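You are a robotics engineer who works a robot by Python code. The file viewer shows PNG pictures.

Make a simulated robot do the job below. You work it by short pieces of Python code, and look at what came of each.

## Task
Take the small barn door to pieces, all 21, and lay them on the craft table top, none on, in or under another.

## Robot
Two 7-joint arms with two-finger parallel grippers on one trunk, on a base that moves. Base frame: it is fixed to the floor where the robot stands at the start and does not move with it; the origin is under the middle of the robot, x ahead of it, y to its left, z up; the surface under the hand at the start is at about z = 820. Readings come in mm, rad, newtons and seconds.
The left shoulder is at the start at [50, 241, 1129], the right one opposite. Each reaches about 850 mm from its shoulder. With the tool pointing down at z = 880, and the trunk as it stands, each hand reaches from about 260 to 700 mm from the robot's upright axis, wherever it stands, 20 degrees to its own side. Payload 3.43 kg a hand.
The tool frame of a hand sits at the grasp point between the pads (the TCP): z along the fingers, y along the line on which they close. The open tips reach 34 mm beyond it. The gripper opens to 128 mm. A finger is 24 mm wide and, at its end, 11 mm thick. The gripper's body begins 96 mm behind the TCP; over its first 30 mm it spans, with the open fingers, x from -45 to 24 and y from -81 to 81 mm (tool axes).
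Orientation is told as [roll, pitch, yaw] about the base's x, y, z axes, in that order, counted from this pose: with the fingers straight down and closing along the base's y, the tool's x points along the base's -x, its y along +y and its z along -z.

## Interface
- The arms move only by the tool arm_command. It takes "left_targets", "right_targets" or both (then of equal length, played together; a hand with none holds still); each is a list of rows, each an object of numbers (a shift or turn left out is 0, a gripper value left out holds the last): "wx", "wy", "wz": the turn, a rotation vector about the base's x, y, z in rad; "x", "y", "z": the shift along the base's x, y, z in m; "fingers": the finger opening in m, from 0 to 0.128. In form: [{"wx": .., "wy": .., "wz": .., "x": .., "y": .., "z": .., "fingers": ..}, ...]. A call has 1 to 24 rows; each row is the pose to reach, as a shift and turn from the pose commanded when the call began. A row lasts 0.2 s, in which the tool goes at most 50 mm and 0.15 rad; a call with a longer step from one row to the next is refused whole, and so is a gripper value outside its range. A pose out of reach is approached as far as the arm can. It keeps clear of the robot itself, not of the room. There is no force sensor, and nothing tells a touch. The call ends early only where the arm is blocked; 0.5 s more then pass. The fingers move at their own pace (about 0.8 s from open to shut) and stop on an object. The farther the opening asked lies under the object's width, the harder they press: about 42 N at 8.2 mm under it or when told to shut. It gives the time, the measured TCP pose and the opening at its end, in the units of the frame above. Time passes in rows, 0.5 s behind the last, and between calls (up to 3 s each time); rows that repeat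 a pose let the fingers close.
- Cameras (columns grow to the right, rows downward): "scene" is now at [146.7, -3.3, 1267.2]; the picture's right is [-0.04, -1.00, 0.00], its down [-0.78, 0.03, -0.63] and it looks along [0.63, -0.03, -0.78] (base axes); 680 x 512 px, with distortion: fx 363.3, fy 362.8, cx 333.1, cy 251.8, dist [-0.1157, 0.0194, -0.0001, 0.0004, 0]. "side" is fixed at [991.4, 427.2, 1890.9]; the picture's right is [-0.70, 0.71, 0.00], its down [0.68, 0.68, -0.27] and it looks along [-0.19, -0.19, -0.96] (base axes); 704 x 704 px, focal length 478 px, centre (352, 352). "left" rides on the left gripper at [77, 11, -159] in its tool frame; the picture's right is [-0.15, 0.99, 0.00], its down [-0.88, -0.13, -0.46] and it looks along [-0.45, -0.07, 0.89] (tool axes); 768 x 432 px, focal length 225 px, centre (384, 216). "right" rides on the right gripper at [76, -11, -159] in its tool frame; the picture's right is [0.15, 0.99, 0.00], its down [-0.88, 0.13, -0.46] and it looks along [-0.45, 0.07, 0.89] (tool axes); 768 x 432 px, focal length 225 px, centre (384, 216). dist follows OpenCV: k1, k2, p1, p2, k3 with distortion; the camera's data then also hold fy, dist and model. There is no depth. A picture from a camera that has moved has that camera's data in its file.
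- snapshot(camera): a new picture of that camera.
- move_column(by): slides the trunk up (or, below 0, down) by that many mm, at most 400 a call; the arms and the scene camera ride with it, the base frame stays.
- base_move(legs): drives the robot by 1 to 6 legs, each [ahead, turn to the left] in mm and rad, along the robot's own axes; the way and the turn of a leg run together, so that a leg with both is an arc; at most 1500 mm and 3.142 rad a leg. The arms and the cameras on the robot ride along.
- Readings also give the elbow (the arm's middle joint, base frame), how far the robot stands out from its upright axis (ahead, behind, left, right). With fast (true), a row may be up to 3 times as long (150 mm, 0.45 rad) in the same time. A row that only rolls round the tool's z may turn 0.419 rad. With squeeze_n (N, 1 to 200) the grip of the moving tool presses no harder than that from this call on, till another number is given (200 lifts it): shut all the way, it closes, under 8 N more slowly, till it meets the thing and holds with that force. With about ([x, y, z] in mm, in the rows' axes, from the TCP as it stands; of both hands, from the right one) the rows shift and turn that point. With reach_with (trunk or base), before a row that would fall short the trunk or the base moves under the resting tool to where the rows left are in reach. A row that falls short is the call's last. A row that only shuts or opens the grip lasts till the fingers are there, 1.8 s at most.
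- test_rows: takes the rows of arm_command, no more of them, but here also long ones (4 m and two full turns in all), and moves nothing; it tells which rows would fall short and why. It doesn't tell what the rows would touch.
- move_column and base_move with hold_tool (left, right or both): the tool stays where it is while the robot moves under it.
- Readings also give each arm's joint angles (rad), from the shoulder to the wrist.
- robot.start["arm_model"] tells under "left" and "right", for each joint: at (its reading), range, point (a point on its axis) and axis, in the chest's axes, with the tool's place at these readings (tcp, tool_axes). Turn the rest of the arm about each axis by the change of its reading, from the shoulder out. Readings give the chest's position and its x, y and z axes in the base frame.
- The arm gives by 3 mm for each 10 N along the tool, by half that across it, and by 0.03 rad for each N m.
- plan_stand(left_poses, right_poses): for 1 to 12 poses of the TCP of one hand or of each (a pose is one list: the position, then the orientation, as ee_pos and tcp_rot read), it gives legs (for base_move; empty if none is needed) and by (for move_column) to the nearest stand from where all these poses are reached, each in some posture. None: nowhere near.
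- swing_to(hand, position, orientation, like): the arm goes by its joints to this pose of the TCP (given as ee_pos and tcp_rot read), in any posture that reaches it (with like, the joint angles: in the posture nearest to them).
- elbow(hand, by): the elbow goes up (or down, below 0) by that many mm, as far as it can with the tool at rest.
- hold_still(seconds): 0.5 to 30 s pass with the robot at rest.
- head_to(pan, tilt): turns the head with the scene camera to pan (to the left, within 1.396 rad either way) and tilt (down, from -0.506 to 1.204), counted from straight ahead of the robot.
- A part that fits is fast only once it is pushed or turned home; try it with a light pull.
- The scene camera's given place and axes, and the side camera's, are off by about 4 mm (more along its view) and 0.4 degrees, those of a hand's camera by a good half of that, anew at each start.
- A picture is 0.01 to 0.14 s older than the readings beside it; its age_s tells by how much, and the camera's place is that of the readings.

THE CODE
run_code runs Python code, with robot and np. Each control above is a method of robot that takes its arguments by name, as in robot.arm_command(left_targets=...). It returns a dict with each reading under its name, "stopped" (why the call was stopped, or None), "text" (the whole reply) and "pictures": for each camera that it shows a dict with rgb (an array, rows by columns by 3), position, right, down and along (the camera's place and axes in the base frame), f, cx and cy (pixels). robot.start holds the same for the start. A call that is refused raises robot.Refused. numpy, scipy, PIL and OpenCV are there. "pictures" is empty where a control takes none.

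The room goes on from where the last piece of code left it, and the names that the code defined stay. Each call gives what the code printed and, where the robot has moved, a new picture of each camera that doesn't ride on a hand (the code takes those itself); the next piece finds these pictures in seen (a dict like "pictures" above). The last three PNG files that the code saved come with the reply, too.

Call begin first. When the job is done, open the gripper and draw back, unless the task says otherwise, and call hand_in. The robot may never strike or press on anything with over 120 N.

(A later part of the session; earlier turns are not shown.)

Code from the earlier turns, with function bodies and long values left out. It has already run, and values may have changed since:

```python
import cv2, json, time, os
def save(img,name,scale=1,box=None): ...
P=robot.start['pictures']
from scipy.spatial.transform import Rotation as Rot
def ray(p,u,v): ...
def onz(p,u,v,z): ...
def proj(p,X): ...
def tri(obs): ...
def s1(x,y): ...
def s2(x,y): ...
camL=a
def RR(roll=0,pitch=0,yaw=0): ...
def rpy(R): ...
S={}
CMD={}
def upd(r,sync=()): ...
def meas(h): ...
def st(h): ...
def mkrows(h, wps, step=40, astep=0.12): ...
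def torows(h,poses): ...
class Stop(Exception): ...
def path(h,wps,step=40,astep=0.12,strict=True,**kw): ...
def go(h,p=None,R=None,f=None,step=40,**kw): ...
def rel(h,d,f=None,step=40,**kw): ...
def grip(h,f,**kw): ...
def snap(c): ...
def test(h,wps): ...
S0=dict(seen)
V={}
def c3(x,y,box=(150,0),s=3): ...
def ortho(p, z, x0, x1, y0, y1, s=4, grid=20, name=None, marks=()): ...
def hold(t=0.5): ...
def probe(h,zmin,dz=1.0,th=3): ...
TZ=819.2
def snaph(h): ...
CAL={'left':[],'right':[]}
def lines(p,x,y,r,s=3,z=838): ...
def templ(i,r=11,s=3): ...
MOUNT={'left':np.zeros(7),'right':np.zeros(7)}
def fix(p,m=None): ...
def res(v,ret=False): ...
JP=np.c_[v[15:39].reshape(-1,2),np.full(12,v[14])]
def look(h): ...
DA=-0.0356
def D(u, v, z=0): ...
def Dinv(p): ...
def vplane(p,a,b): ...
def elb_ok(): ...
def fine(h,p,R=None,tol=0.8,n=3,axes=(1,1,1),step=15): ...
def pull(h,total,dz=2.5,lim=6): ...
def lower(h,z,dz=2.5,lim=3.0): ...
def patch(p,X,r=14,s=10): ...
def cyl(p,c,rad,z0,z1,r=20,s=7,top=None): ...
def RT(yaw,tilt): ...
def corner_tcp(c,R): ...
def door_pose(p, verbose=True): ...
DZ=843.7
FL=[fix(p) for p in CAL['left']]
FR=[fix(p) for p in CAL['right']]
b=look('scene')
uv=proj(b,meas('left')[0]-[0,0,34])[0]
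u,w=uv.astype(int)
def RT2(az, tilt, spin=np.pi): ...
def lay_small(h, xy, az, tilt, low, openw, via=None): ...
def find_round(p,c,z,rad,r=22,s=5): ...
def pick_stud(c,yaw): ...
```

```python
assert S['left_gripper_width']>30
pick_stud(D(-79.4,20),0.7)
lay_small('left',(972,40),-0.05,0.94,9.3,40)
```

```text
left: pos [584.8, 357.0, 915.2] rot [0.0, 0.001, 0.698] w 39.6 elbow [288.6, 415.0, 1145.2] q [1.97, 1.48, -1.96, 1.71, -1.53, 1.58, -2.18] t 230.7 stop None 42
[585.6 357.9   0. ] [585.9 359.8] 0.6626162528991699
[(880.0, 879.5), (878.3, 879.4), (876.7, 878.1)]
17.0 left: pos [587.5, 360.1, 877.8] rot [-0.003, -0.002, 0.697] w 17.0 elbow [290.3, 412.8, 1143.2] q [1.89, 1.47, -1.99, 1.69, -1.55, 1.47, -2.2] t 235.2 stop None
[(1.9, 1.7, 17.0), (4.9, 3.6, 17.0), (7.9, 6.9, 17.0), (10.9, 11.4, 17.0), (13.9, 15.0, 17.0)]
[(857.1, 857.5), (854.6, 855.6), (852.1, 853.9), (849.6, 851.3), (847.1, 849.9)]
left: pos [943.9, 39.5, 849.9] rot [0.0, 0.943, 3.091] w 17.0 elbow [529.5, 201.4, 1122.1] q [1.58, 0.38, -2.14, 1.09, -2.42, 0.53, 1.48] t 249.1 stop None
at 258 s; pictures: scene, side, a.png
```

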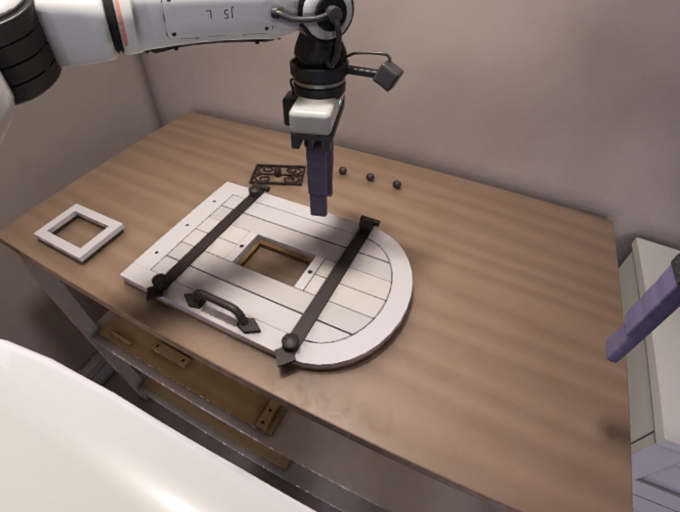

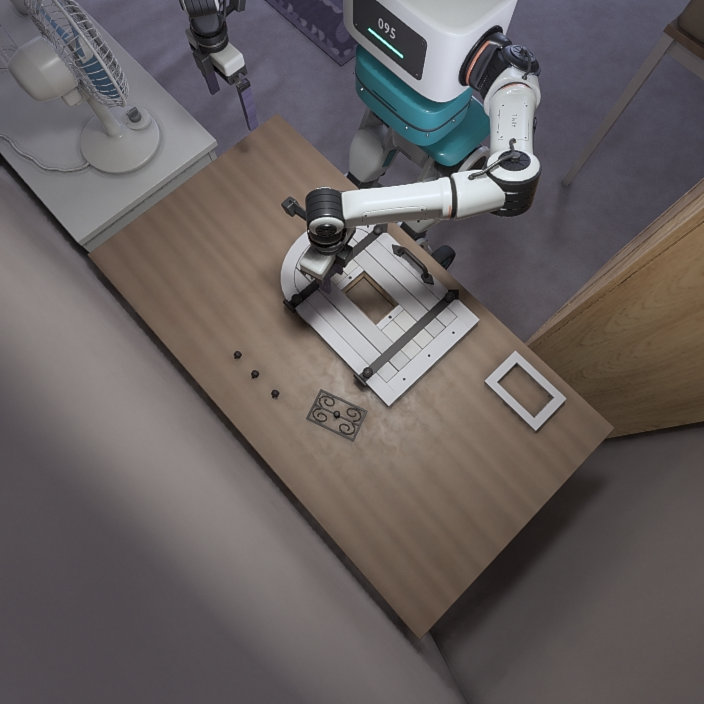

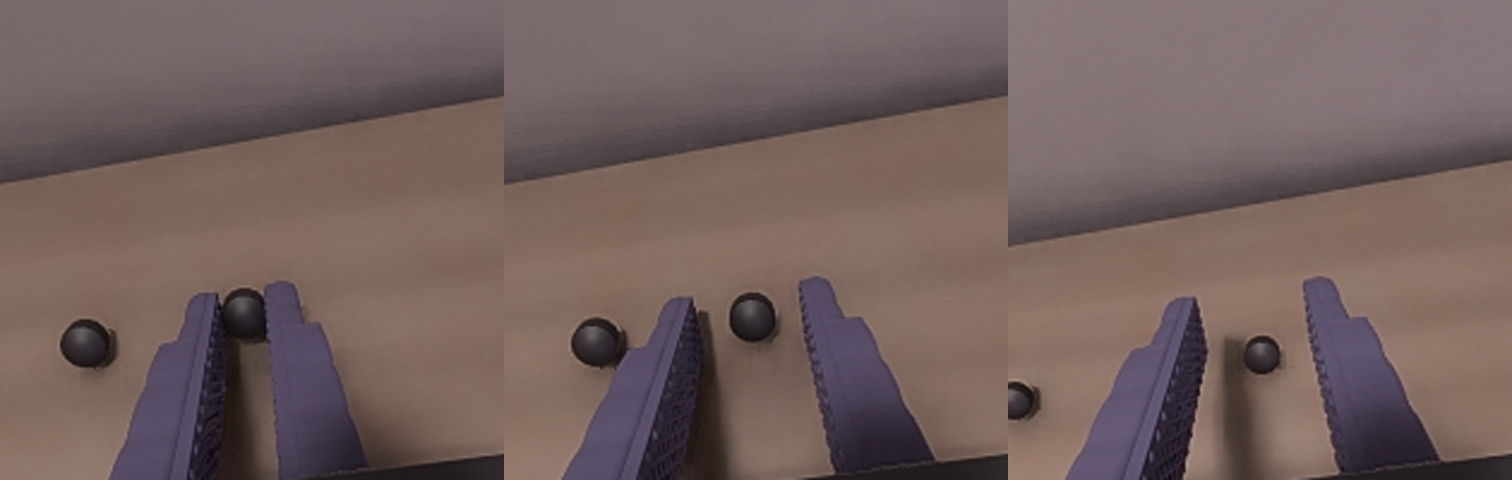

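```python
def grab_bolt(c,yaw,h='left',tilt=0):
    R=RR(yaw=yaw); go(h,[c[0],c[1],935],R,50); hold(); print(st(h),elb_ok())
    a=look(h); im=cyl(a,c,11.5,848,860,top=864,r=30,s=8); 
    return a,im
B=[D(131.3,-283.5),D(131.3,-43.5),D(-130.7,-283.5),D(-130.7,-43.5)]
a,im=grab_bolt(B[0],1.5); 
ortho(a,864,750,830,0,100,8,name='b.png',marks=[B[0]]); save(im,'a.png',2)
```

```text
left: pos [785.0, 43.5, 936.1] rot [0.002, -0.001, 1.499] w 50.4 elbow [529.1, 197.8, 1192.2] q [1.78, 0.38, -1.89, 0.99, -1.28, 1.48, -1.04] t 259.9 stop None 349
at 260 s; pictures: scene, side, b.png, a.png
```

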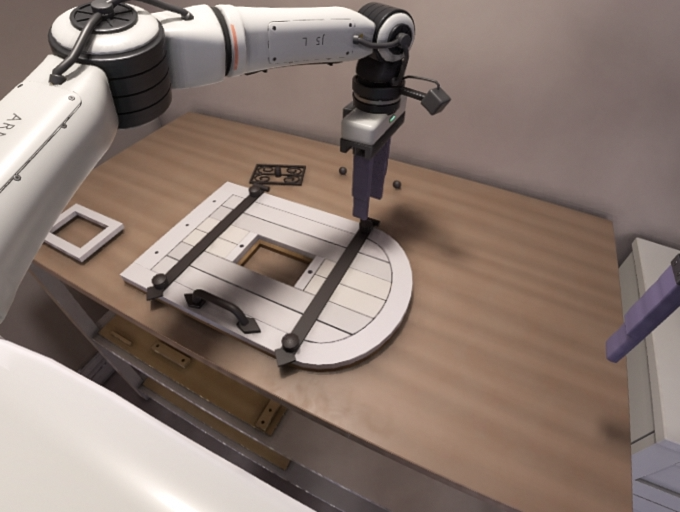

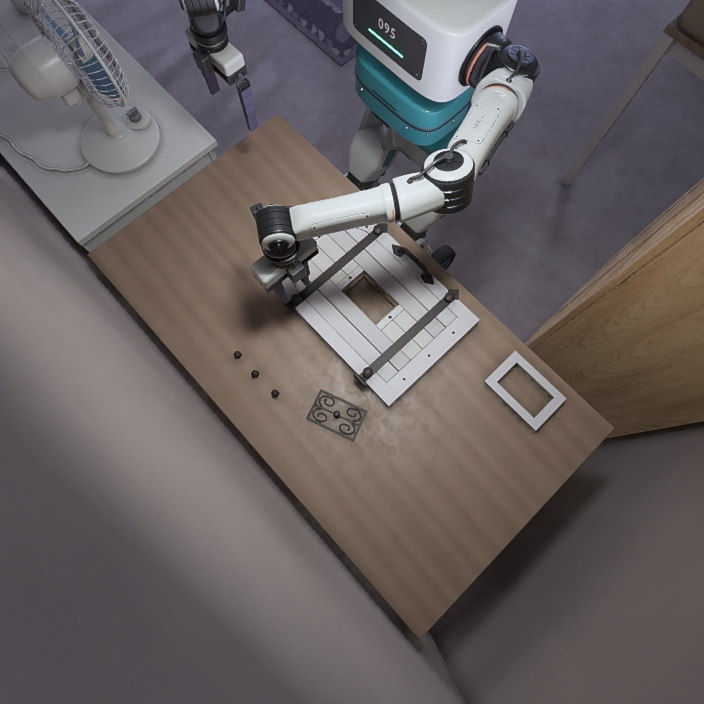

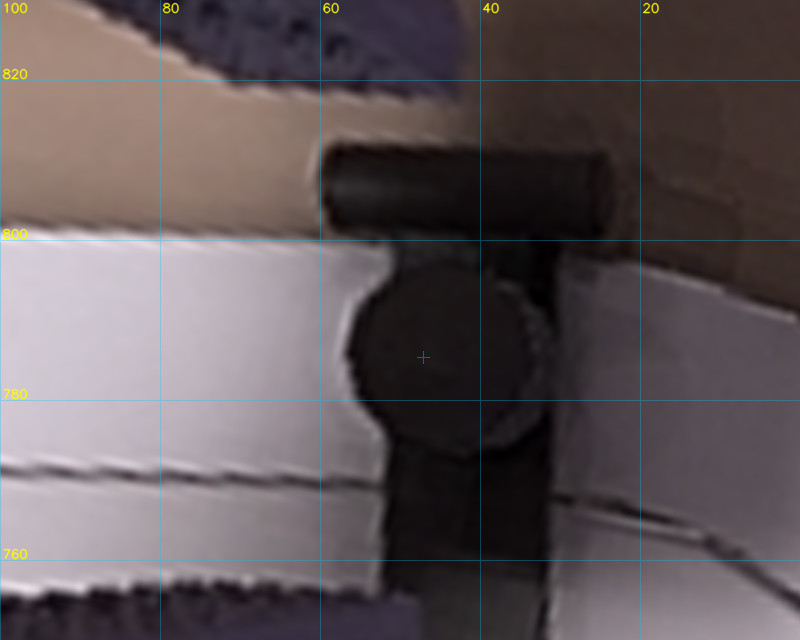

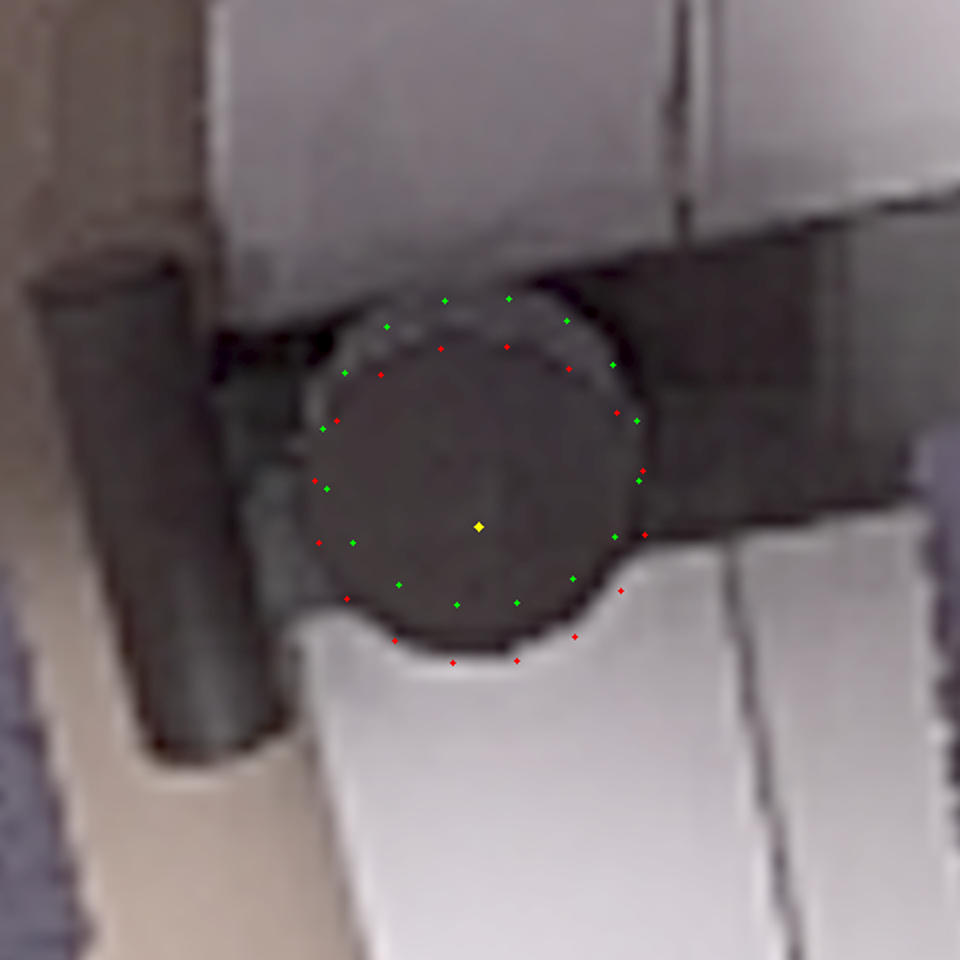

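```python
c=np.array([785.6,46.6])
go('left',[*c,925],RR(yaw=DA),46); fine('left',[*c,903],step=12,axes=(1,1,0)); go('left',CMD['left'][0]*[1,1,0]+[0,0,889],step=8); print(lower('left',883.5,dz=2.5,lim=2.5))
print(grip('left',0,squeeze_n=25),st('left'))
o=pull('left',9,3,lim=5); print(o)
a=look('left'); save(a['rgb'],'a.png',4,(200,60,580,300))
b=look('scene'); save(b['rgb'],'b.png',4,(120,130,440,380))
```

```text
[(886.5, 886.0), (884.0, 883.8)]
23.3 left: pos [787.7, 46.3, 883.2] rot [-0.005, 0.0, -0.038] w 23.3 elbow [528.5, 200.2, 1156.8] q [1.66, 0.39, -1.83, 0.98, -1.37, 1.43, -2.58] t 267.4 stop None
[(3.8, 0.0, 23.3), (6.8, 0.0, 23.3)]
at 268 s; pictures: scene, side, a.png, b.png
```

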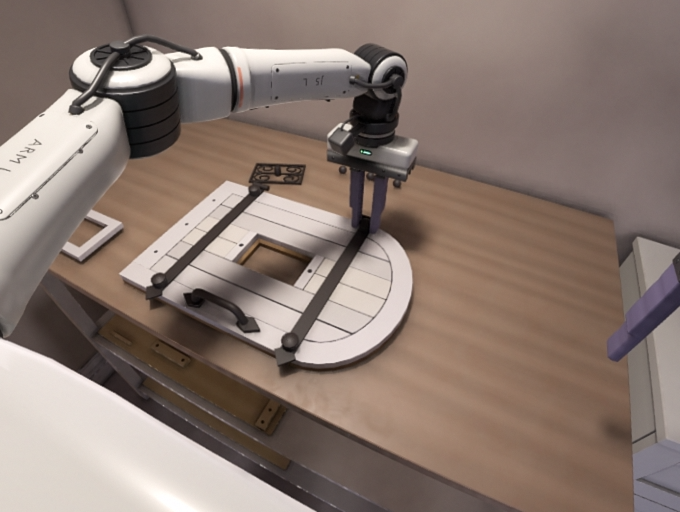

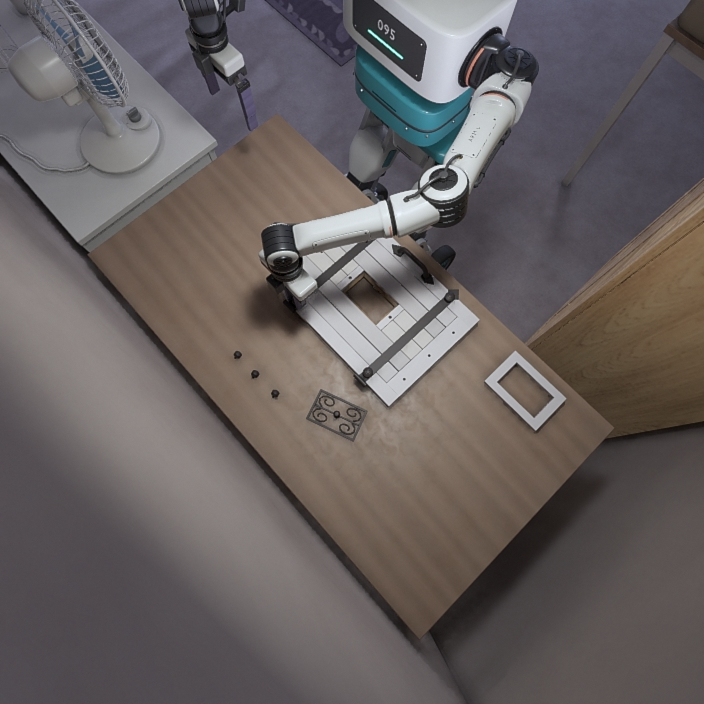

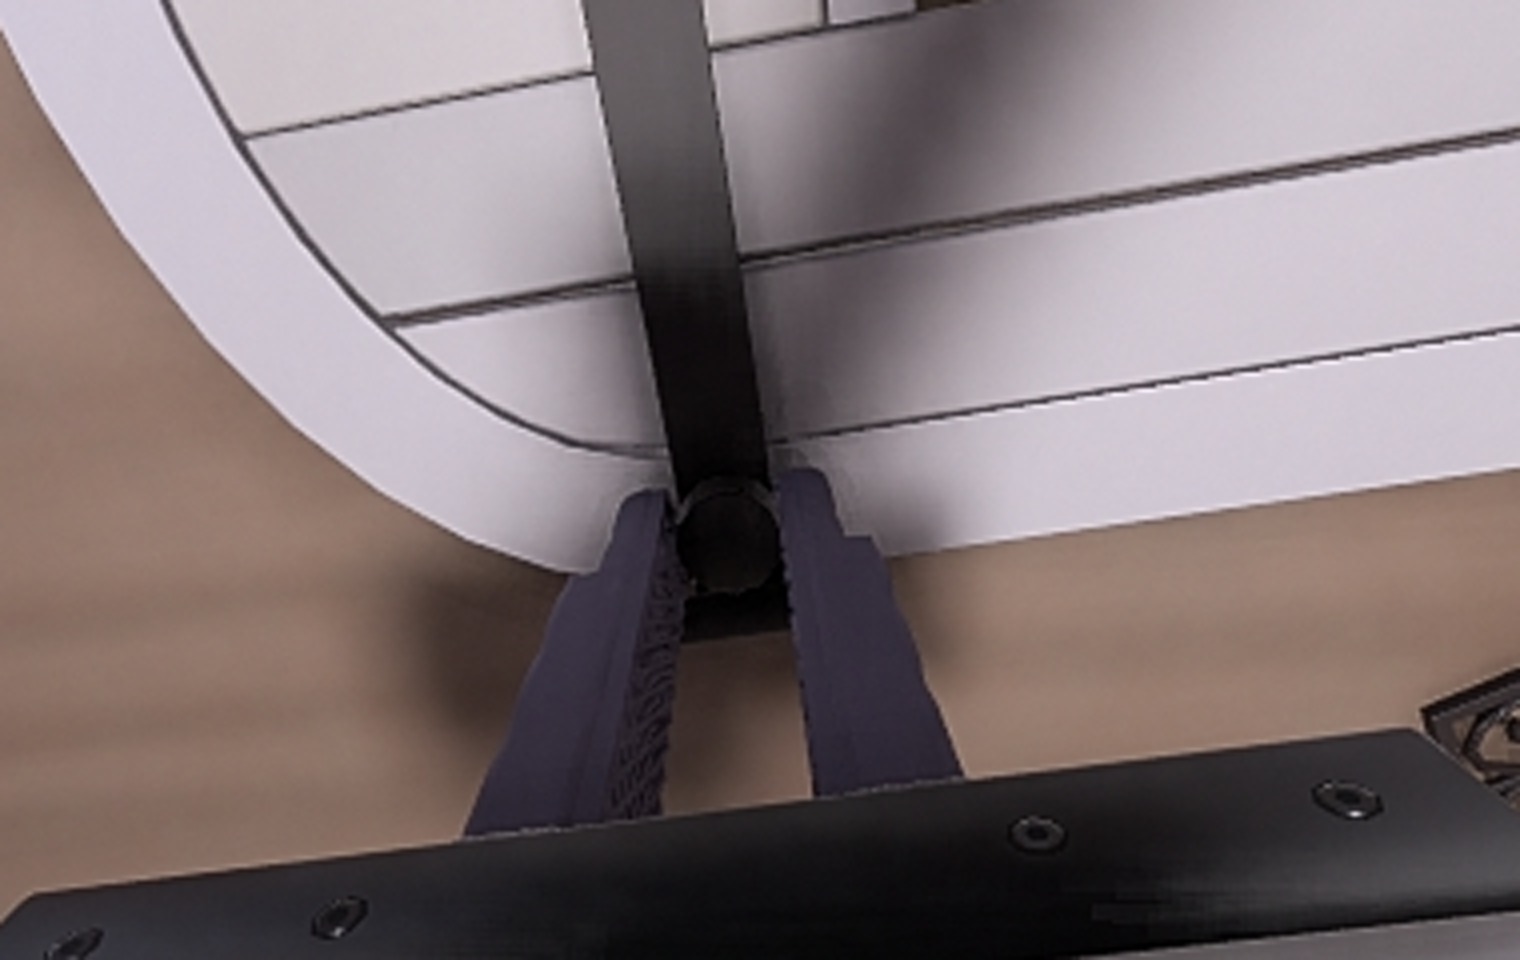

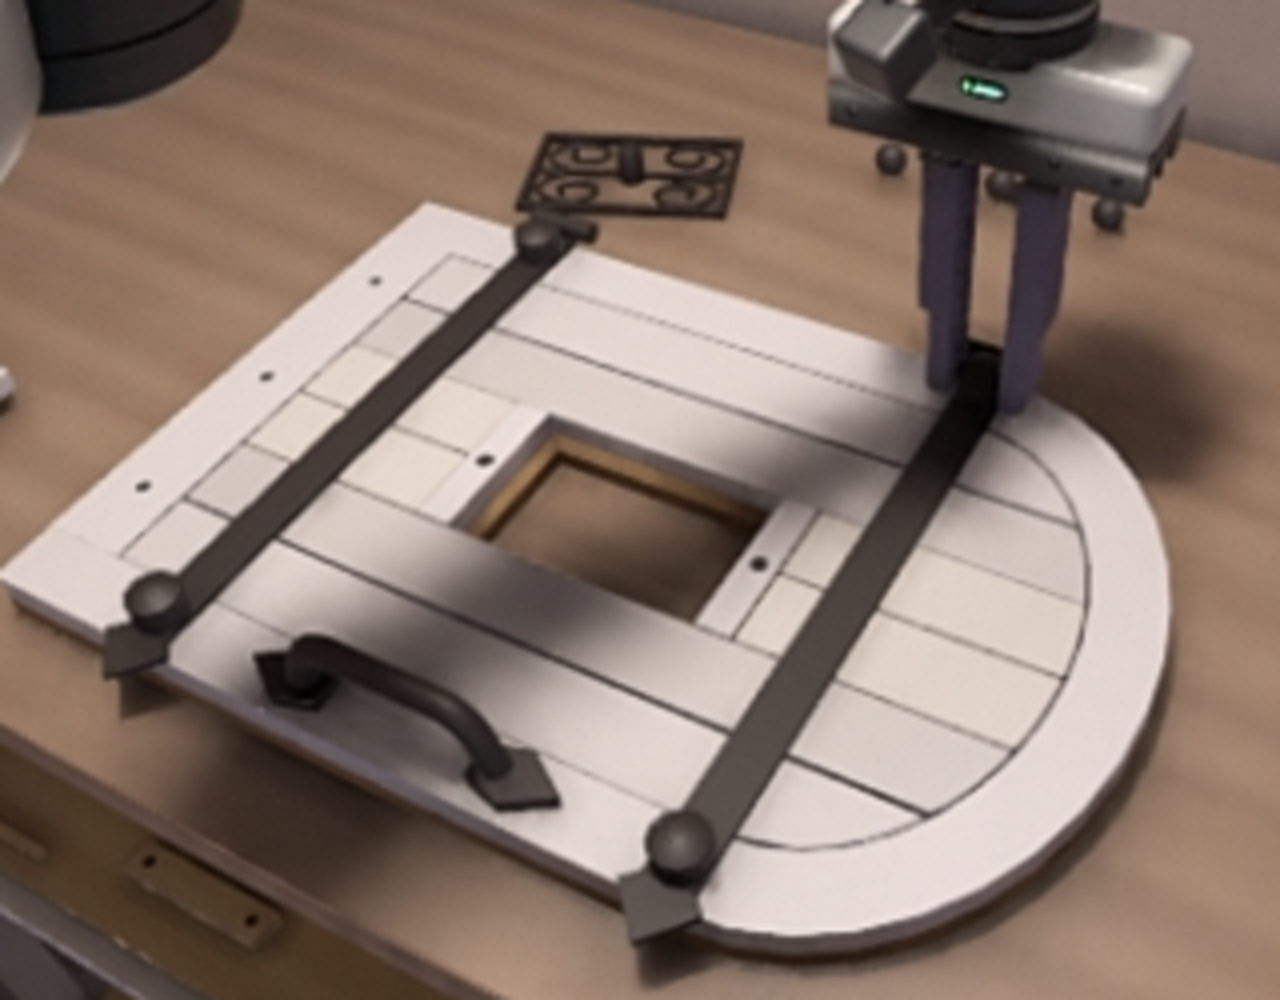

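```python
go('left',[*meas('left')[0][:2],883.5]); print(st('left'))
def barrel(p,u,v,zc,rad=6,half=18,r=30,s=6):
    c=D(u,v,zc); im,uv=patch(p,c,r,s); im=np.clip(255*(im/255.)**0.6,0,255).astype(np.uint8)
    for e,col in((-half,(0,255,0)),(half,(255,0,0))):
        for t in np.linspace(0,2*np.pi,14,endpoint=False):
            q=(proj(p,D(u+rad*np.cos(t),v+e,zc+rad*np.sin(t)))[0]-uv)*s+r*s; cv2.circle(im,tuple(np.round(q).astype(int)),1,col,-1)
    return im
sc0=fix(dict(S0['scene'],hand='scene')); cl=fix(dict(camL,hand='scene'))
r1=[barrel(p,153.5,-283.5,849.7) for p in (FL[1],FR[0],FR[2],sc0)]
r2=[barrel(p,153.5,-43.5,849.7) for p in (FL[1],FL[2],fix(dict(V['l2'],hand='left')),sc0)]
save(np.vstack([np.hstack(r1),np.hstack(r2)]),'a.png')
```

```text
left: pos [787.9, 46.3, 883.2] rot [-0.004, 0.004, -0.04] w 23.3 elbow [527.5, 197.8, 1154.6] q [1.66, 0.38, -1.83, 0.97, -1.37, 1.44, -2.58] t 268.9 stop None
at 269 s; pictures: scene, side, a.png
```

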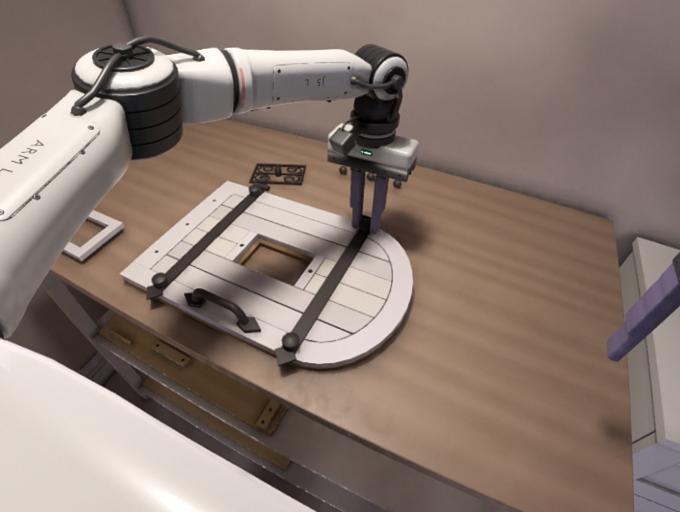

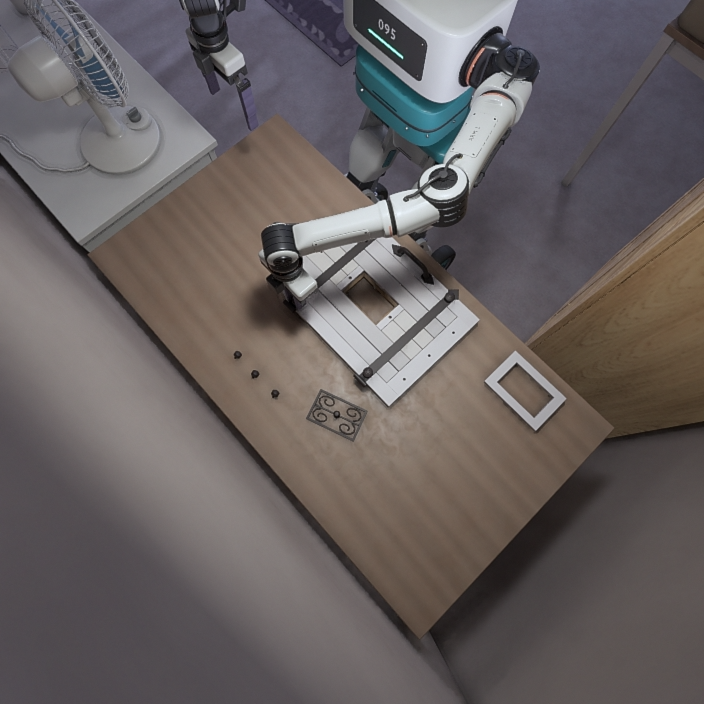

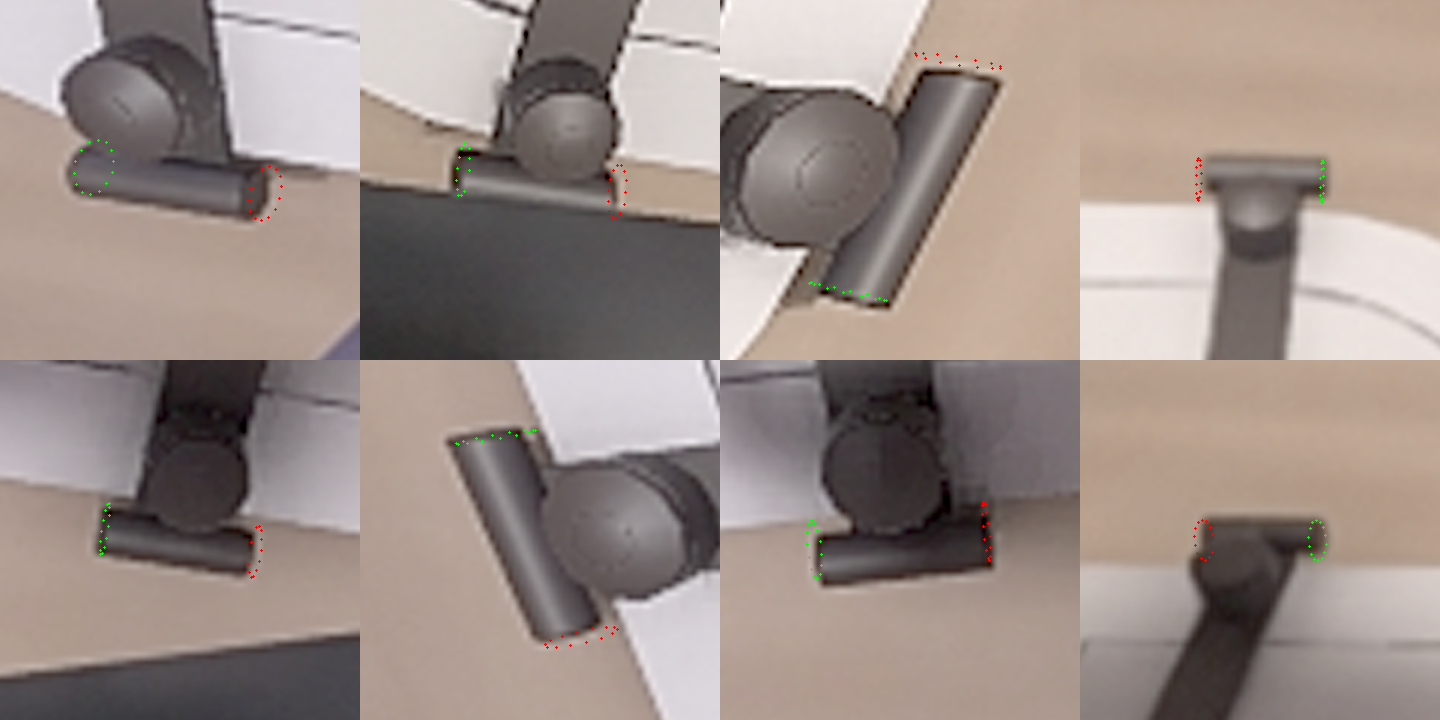

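```python
grip('left',44); rel('left',[0,0,60],step=20)
a,im=grab_bolt(B[2],0.0); save(im,'a.png',2)
ortho(a,860,490,570,10,110,8,name='b.png',marks=[B[2]]); print(B[2])
```

```text
left: pos [524.0, 53.9, 934.6] rot [0.0, -0.001, -0.002] w 49.9 elbow [434.0, 341.9, 1207.7] q [1.93, 0.93, -1.85, 2.26, -1.4, 1.45, -1.82] t 273.5 stop None 178
[523.5  56.4   0. ]
at 273 s; pictures: scene, side, a.png, b.png
```

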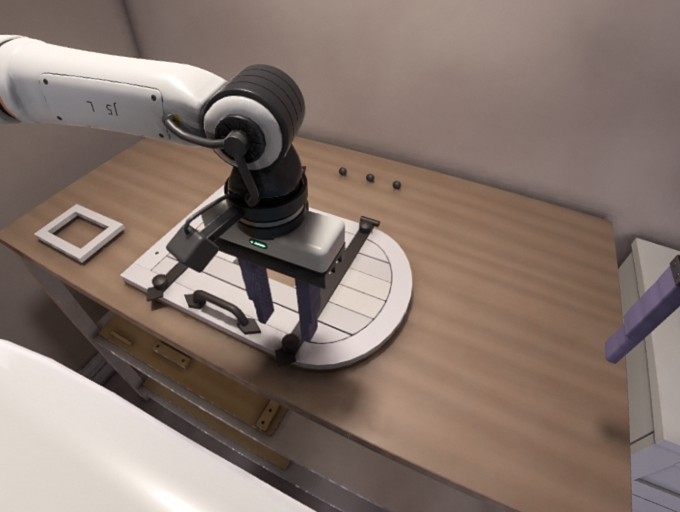

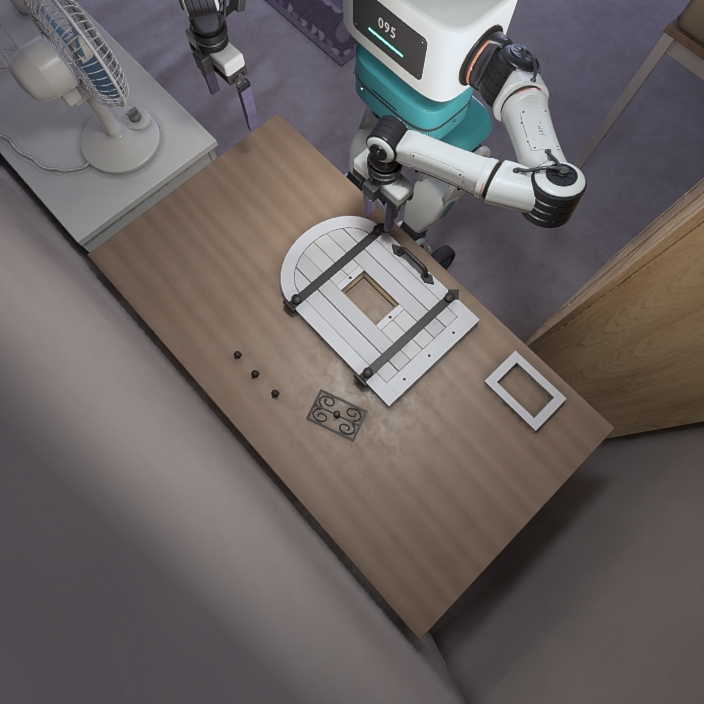

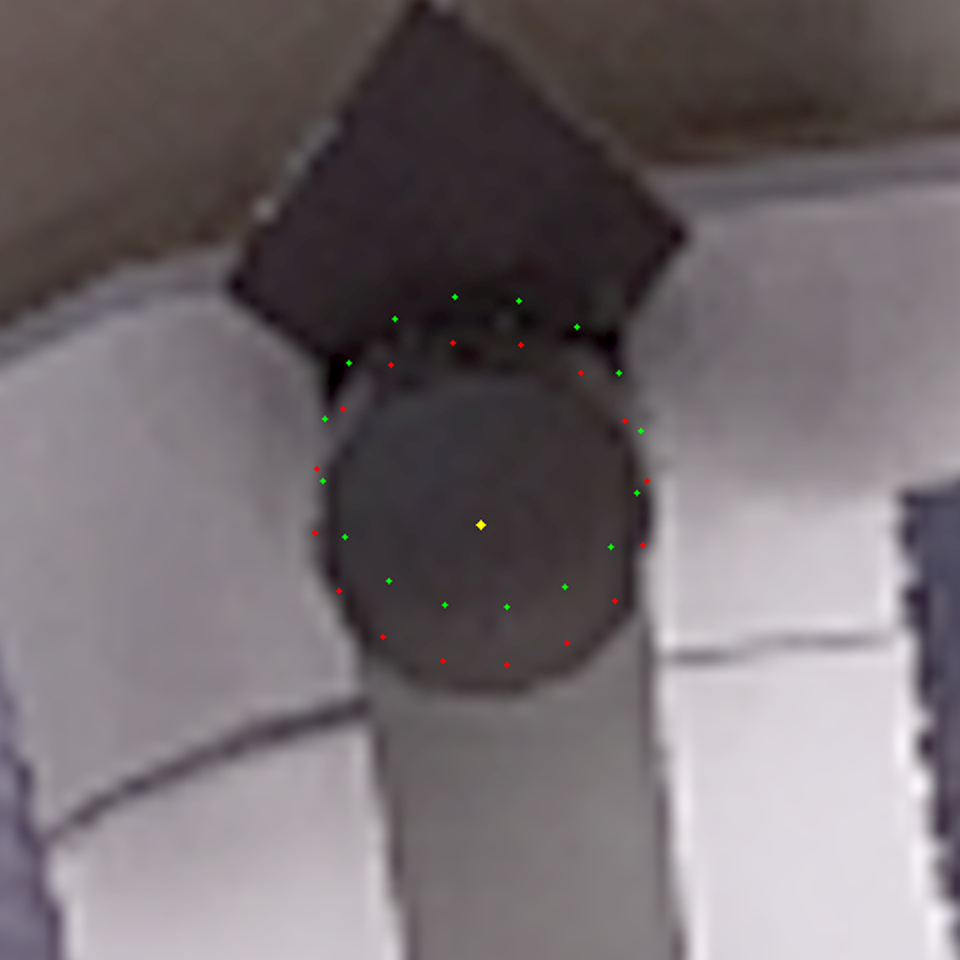

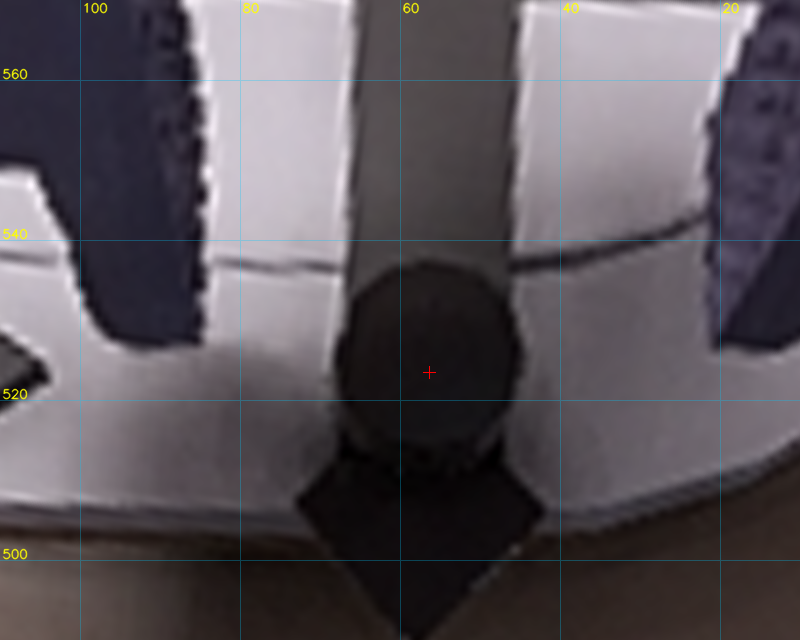

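```python
def wrap(a): return (a+np.pi)%(2*np.pi)-np.pi
c=np.array([525.3,56.4]); yaw=-0.9
go('left',[*c,925],RR(yaw=yaw),42); fine('left',[*c,903],step=12,axes=(1,1,0)); go('left',CMD['left'][0]*[1,1,0]+[0,0,890],step=8); print(lower('left',884.5,dz=2.5,lim=2.5))
print(grip('left',0,squeeze_n=25),st('left'))
g0=meas('left')[0].copy(); a0=look('left')
for i in range(5):
    yaw+=0.3; z=meas('left')[0][2]+1.5
    go('left',[*g0[:2],z],RR(yaw=yaw),astep=0.1)
    print(round(yaw,2),S['left_ee_pos'],round(wrap(yaw-S['left_tcp_rot'][2]),3),S['left_gripper_width'])
    if abs(wrap(yaw-S['left_tcp_rot'][2]))>0.05: break
a=look('left'); save(np.hstack([cv2.resize(q['rgb'][120:260,320:450],None,fx=5,fy=5,interpolation=cv2.INTER_CUBIC) for q in(a0,a)]),'a.png')
b=look('scene'); save(b['rgb'],'b.png',4,(120,170,440,400))
```

```text
[(887.5, 887.9), (885.0, 885.5), (884.0, 884.8)]
23.1 left: pos [523.7, 55.1, 885.0] rot [-0.005, 0.0, -0.902] w 23.1 elbow [436.6, 337.9, 1174.3] q [1.82, 0.92, -1.9, 2.26, -1.53, 1.38, -2.7] t 281.9 stop None
-0.6 [523.5, 55.0, 885.1] 0.006 22.7
-0.3 [523.3, 54.9, 885.2] 0.003 22.7
-0.0 [523.3, 54.8, 885.2] -0.003 22.7
0.3 [523.3, 54.6, 885.3] 0.0 22.7
0.6 [524.3, 53.7, 886.0] 0.0 22.7
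at 287 s; pictures: scene, side, a.png, b.png
```

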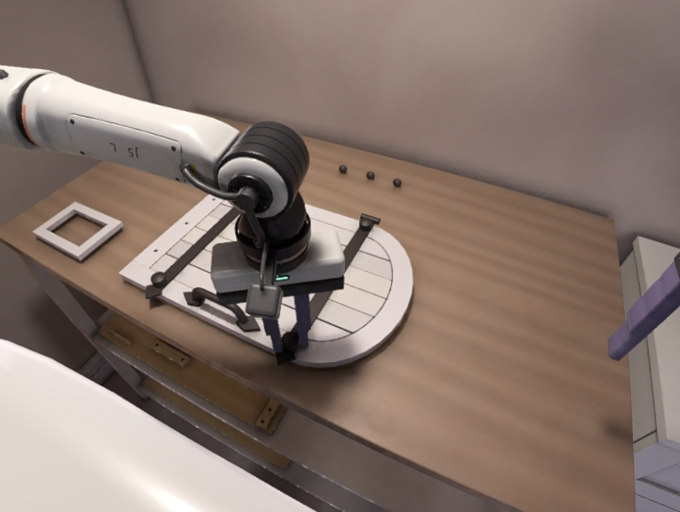

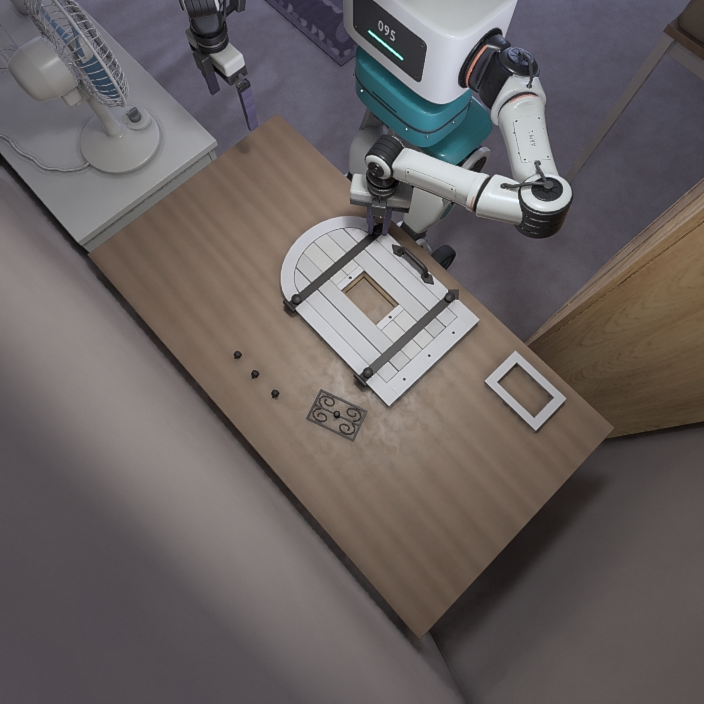

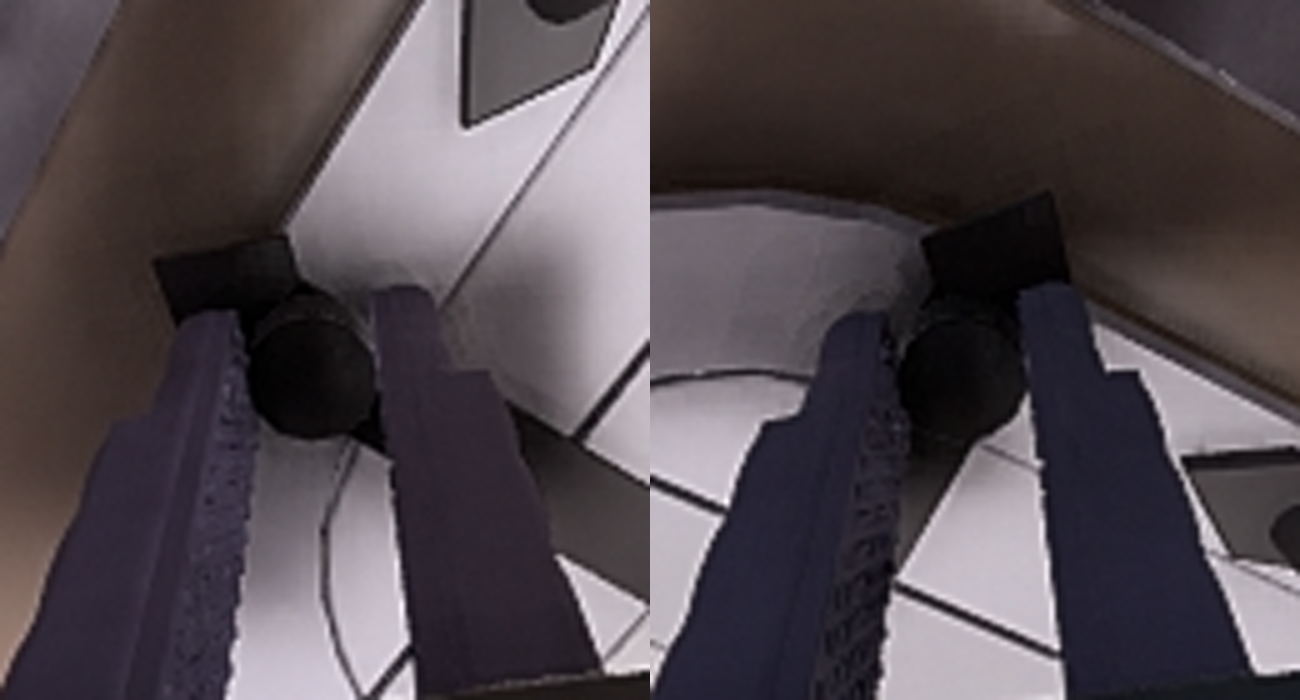

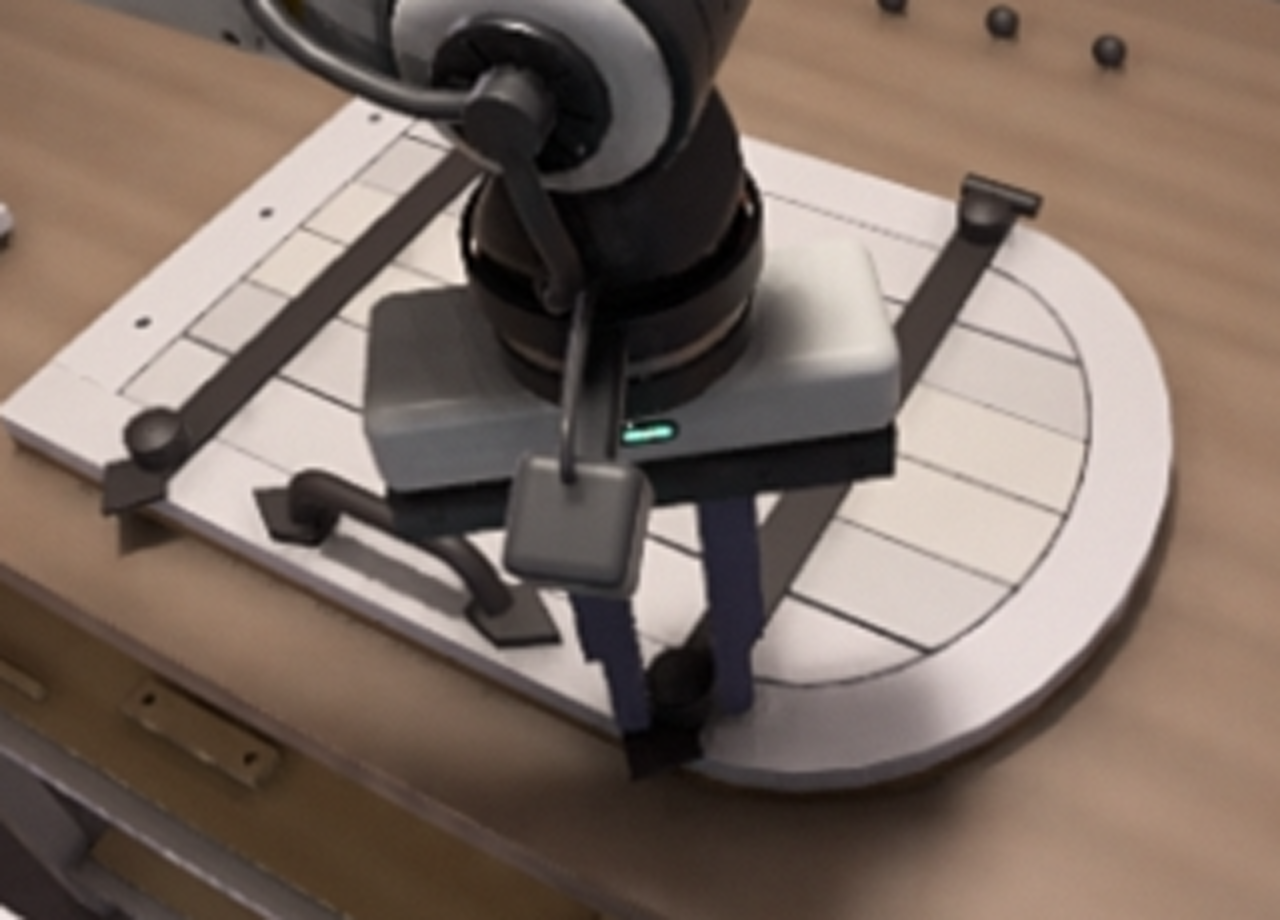

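```python
for i in range(10):
    yaw+=0.39; z=meas('left')[0][2]+2
    go('left',[*g0[:2],z],RR(yaw=yaw),astep=0.13)
    print(round(yaw,2),S['left_ee_pos'],round(wrap(yaw-S['left_tcp_rot'][2]),3),S['left_gripper_width'],S['left_joint angles'][6])
    if abs(wrap(yaw-S['left_tcp_rot'][2]))>0.05 or S['left_ee_pos'][2]>897: break
a=look('left'); save(np.hstack([cv2.resize(q['rgb'][120:260,320:450],None,fx=5,fy=5,interpolation=cv2.INTER_CUBIC) for q in(a0,a)]),'a.png')
b=look('scene'); save(b['rgb'],'b.png',6,(200,270,400,400))
```

```text
0.99 [524.4, 53.5, 886.2] 0.002 22.7 -0.794
1.38 [524.5, 53.6, 886.3] 0.001 22.7 -0.412
1.77 [524.5, 53.7, 886.4] 0.0 22.7 -0.017
2.16 [524.7, 53.8, 886.5] -0.004 22.7 0.375
2.55 [523.8, 54.7, 885.6] -0.006 22.7 0.764
2.94 [523.8, 54.9, 885.7] -0.007 22.7 1.154
3.33 [523.8, 55.0, 885.8] -0.008 22.7 1.546
3.72 [524.8, 55.7, 885.9] -0.006 22.7 1.929
4.11 [524.6, 55.6, 886.0] -0.002 22.7 2.32
4.5 [524.4, 55.8, 886.2] -0.005 22.7 2.71
at 296 s; pictures: scene, side, a.png, b.png
```

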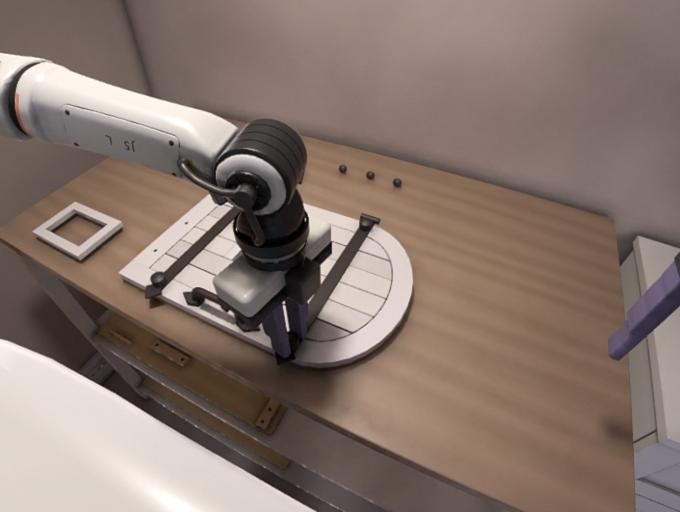

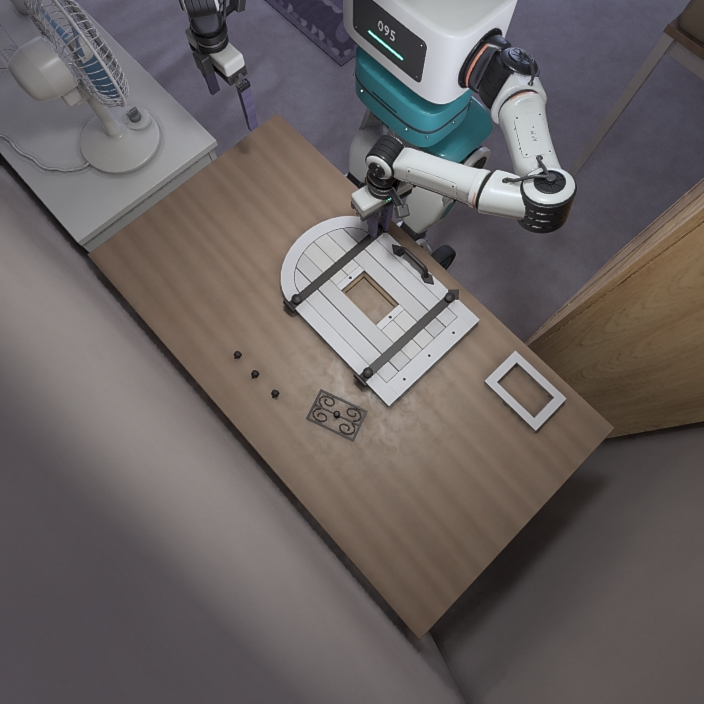

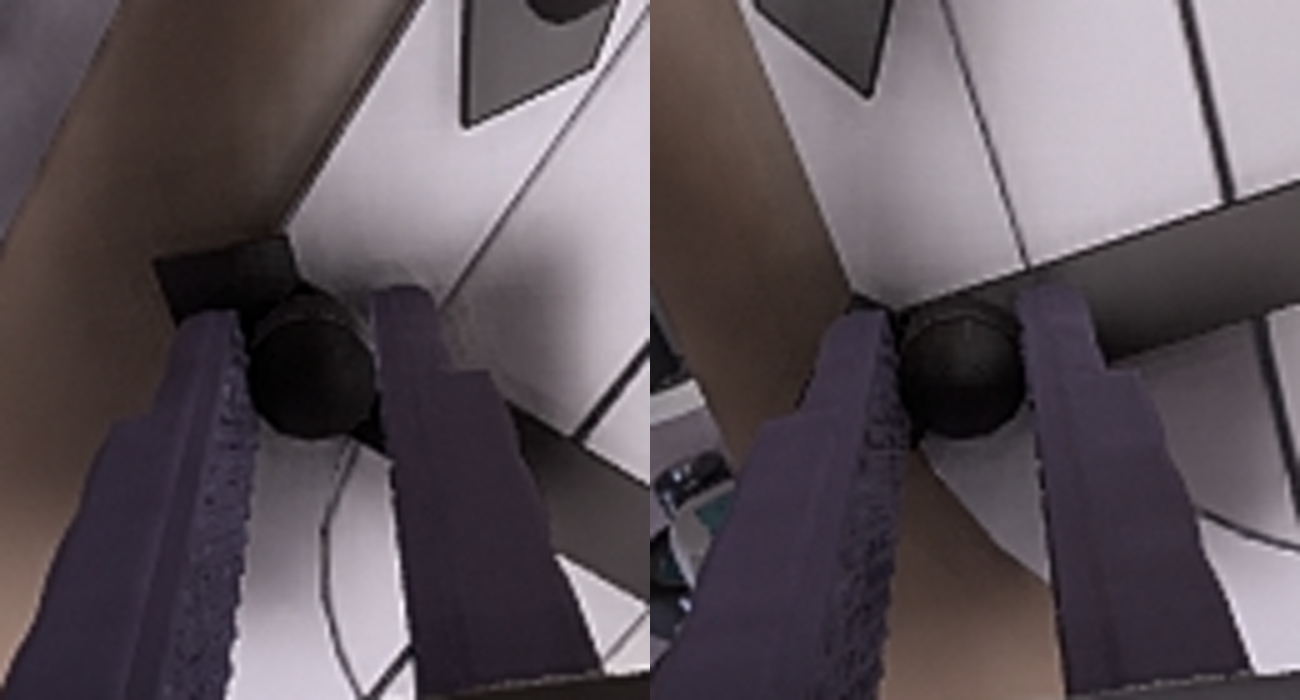

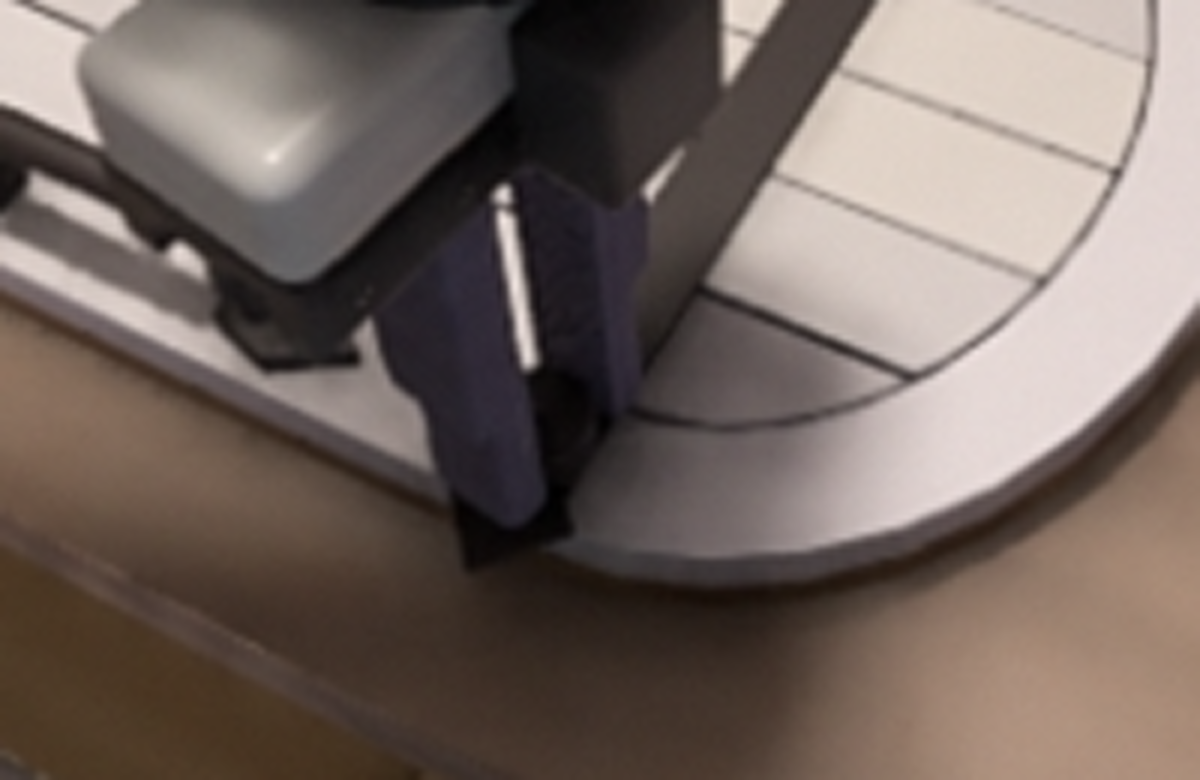

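```python
def spin(h,c,z0,z1,y0,y1,astep,f=None,off=0):
    n=int(np.ceil(abs(y1-y0)/astep-1e-9)); w=[]
    for i in range(1,n+1):
        y=y0+(y1-y0)*i/n; R=RR(yaw=y)
        w.append((np.array([c[0],c[1],z0+(z1-z0)*i/n])+off*R[:,0],R,f))
    return path(h,w,astep=astep+1e-3)
PITCH=2/(2*np.pi)
def free_test(h):
    z=meas(h)[0][2]; p=CMD[h][0].copy()
    go(h,[p[0],p[1],z+4.5]); d=meas(h)[0][2]-z
    if d<2.3: go(h,[p[0],p[1],z])
    return d
total=5.4; c=np.array([524.3,55.0])
for k in range(3):
    d=free_test('left'); print('test',round(d,1),'turns',round(total/2/np.pi,2),S['left_ee_pos'])
    if d>=2.3: break
    z=CMD['left'][0][2]
    grip('left',34); spin('left',CMD['left'][0],z,z,yaw,-0.9,0.4); yaw=-0.9
    w=grip('left',0,squeeze_n=25); print('grip',w,S['left_ee_pos'])
    z=meas('left')[0][2]
    spin('left',c,z+0.5,z+5.4*PITCH+1,yaw,4.5,0.14); yaw=4.5; total+=5.4; print(st('left'))
a=look('left'); save(np.hstack([cv2.resize(q['rgb'][120:260,320:450],None,fx=5,fy=5,interpolation=cv2.INTER_CUBIC) for q in(a0,a)]),'a.png')
b=look('scene'); save(b['rgb'],'b.png',6,(200,270,400,400))
```

```text
test 0.0 turns 0.86 [524.4, 55.8, 886.2]
grip 23.2 [523.5, 54.5, 885.5]
left: pos [523.1, 54.0, 887.6] rot [-0.001, 0.007, -1.783] w 23.0 elbow [441.1, 333.7, 1192.2] q [1.91, 0.9, -1.98, 2.26, -1.5, 1.34, 2.71] t 311.0 stop None
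test 0.8 turns 1.72 [523.4, 55.0, 888.5]
grip 23.2 [523.8, 54.0, 888.1]
left: pos [524.5, 54.2, 888.8] rot [0.001, -0.001, -1.78] w 23.1 elbow [438.1, 333.2, 1192.9] q [1.9, 0.9, -1.97, 2.27, -1.5, 1.34, 2.71] t 326.7 stop None
test 0.2 turns 2.58 [524.2, 54.4, 889.2]
grip 23.2 [523.9, 54.4, 888.3]
left: pos [523.0, 54.4, 889.2] rot [-0.003, -0.004, -1.786] w 23.2 elbow [436.1, 336.1, 1187.6] q [1.87, 0.91, -1.94, 2.26, -1.51, 1.35, 2.7] t 341.2 stop None
at 341 s; pictures: scene, side, a.png, b.png
```

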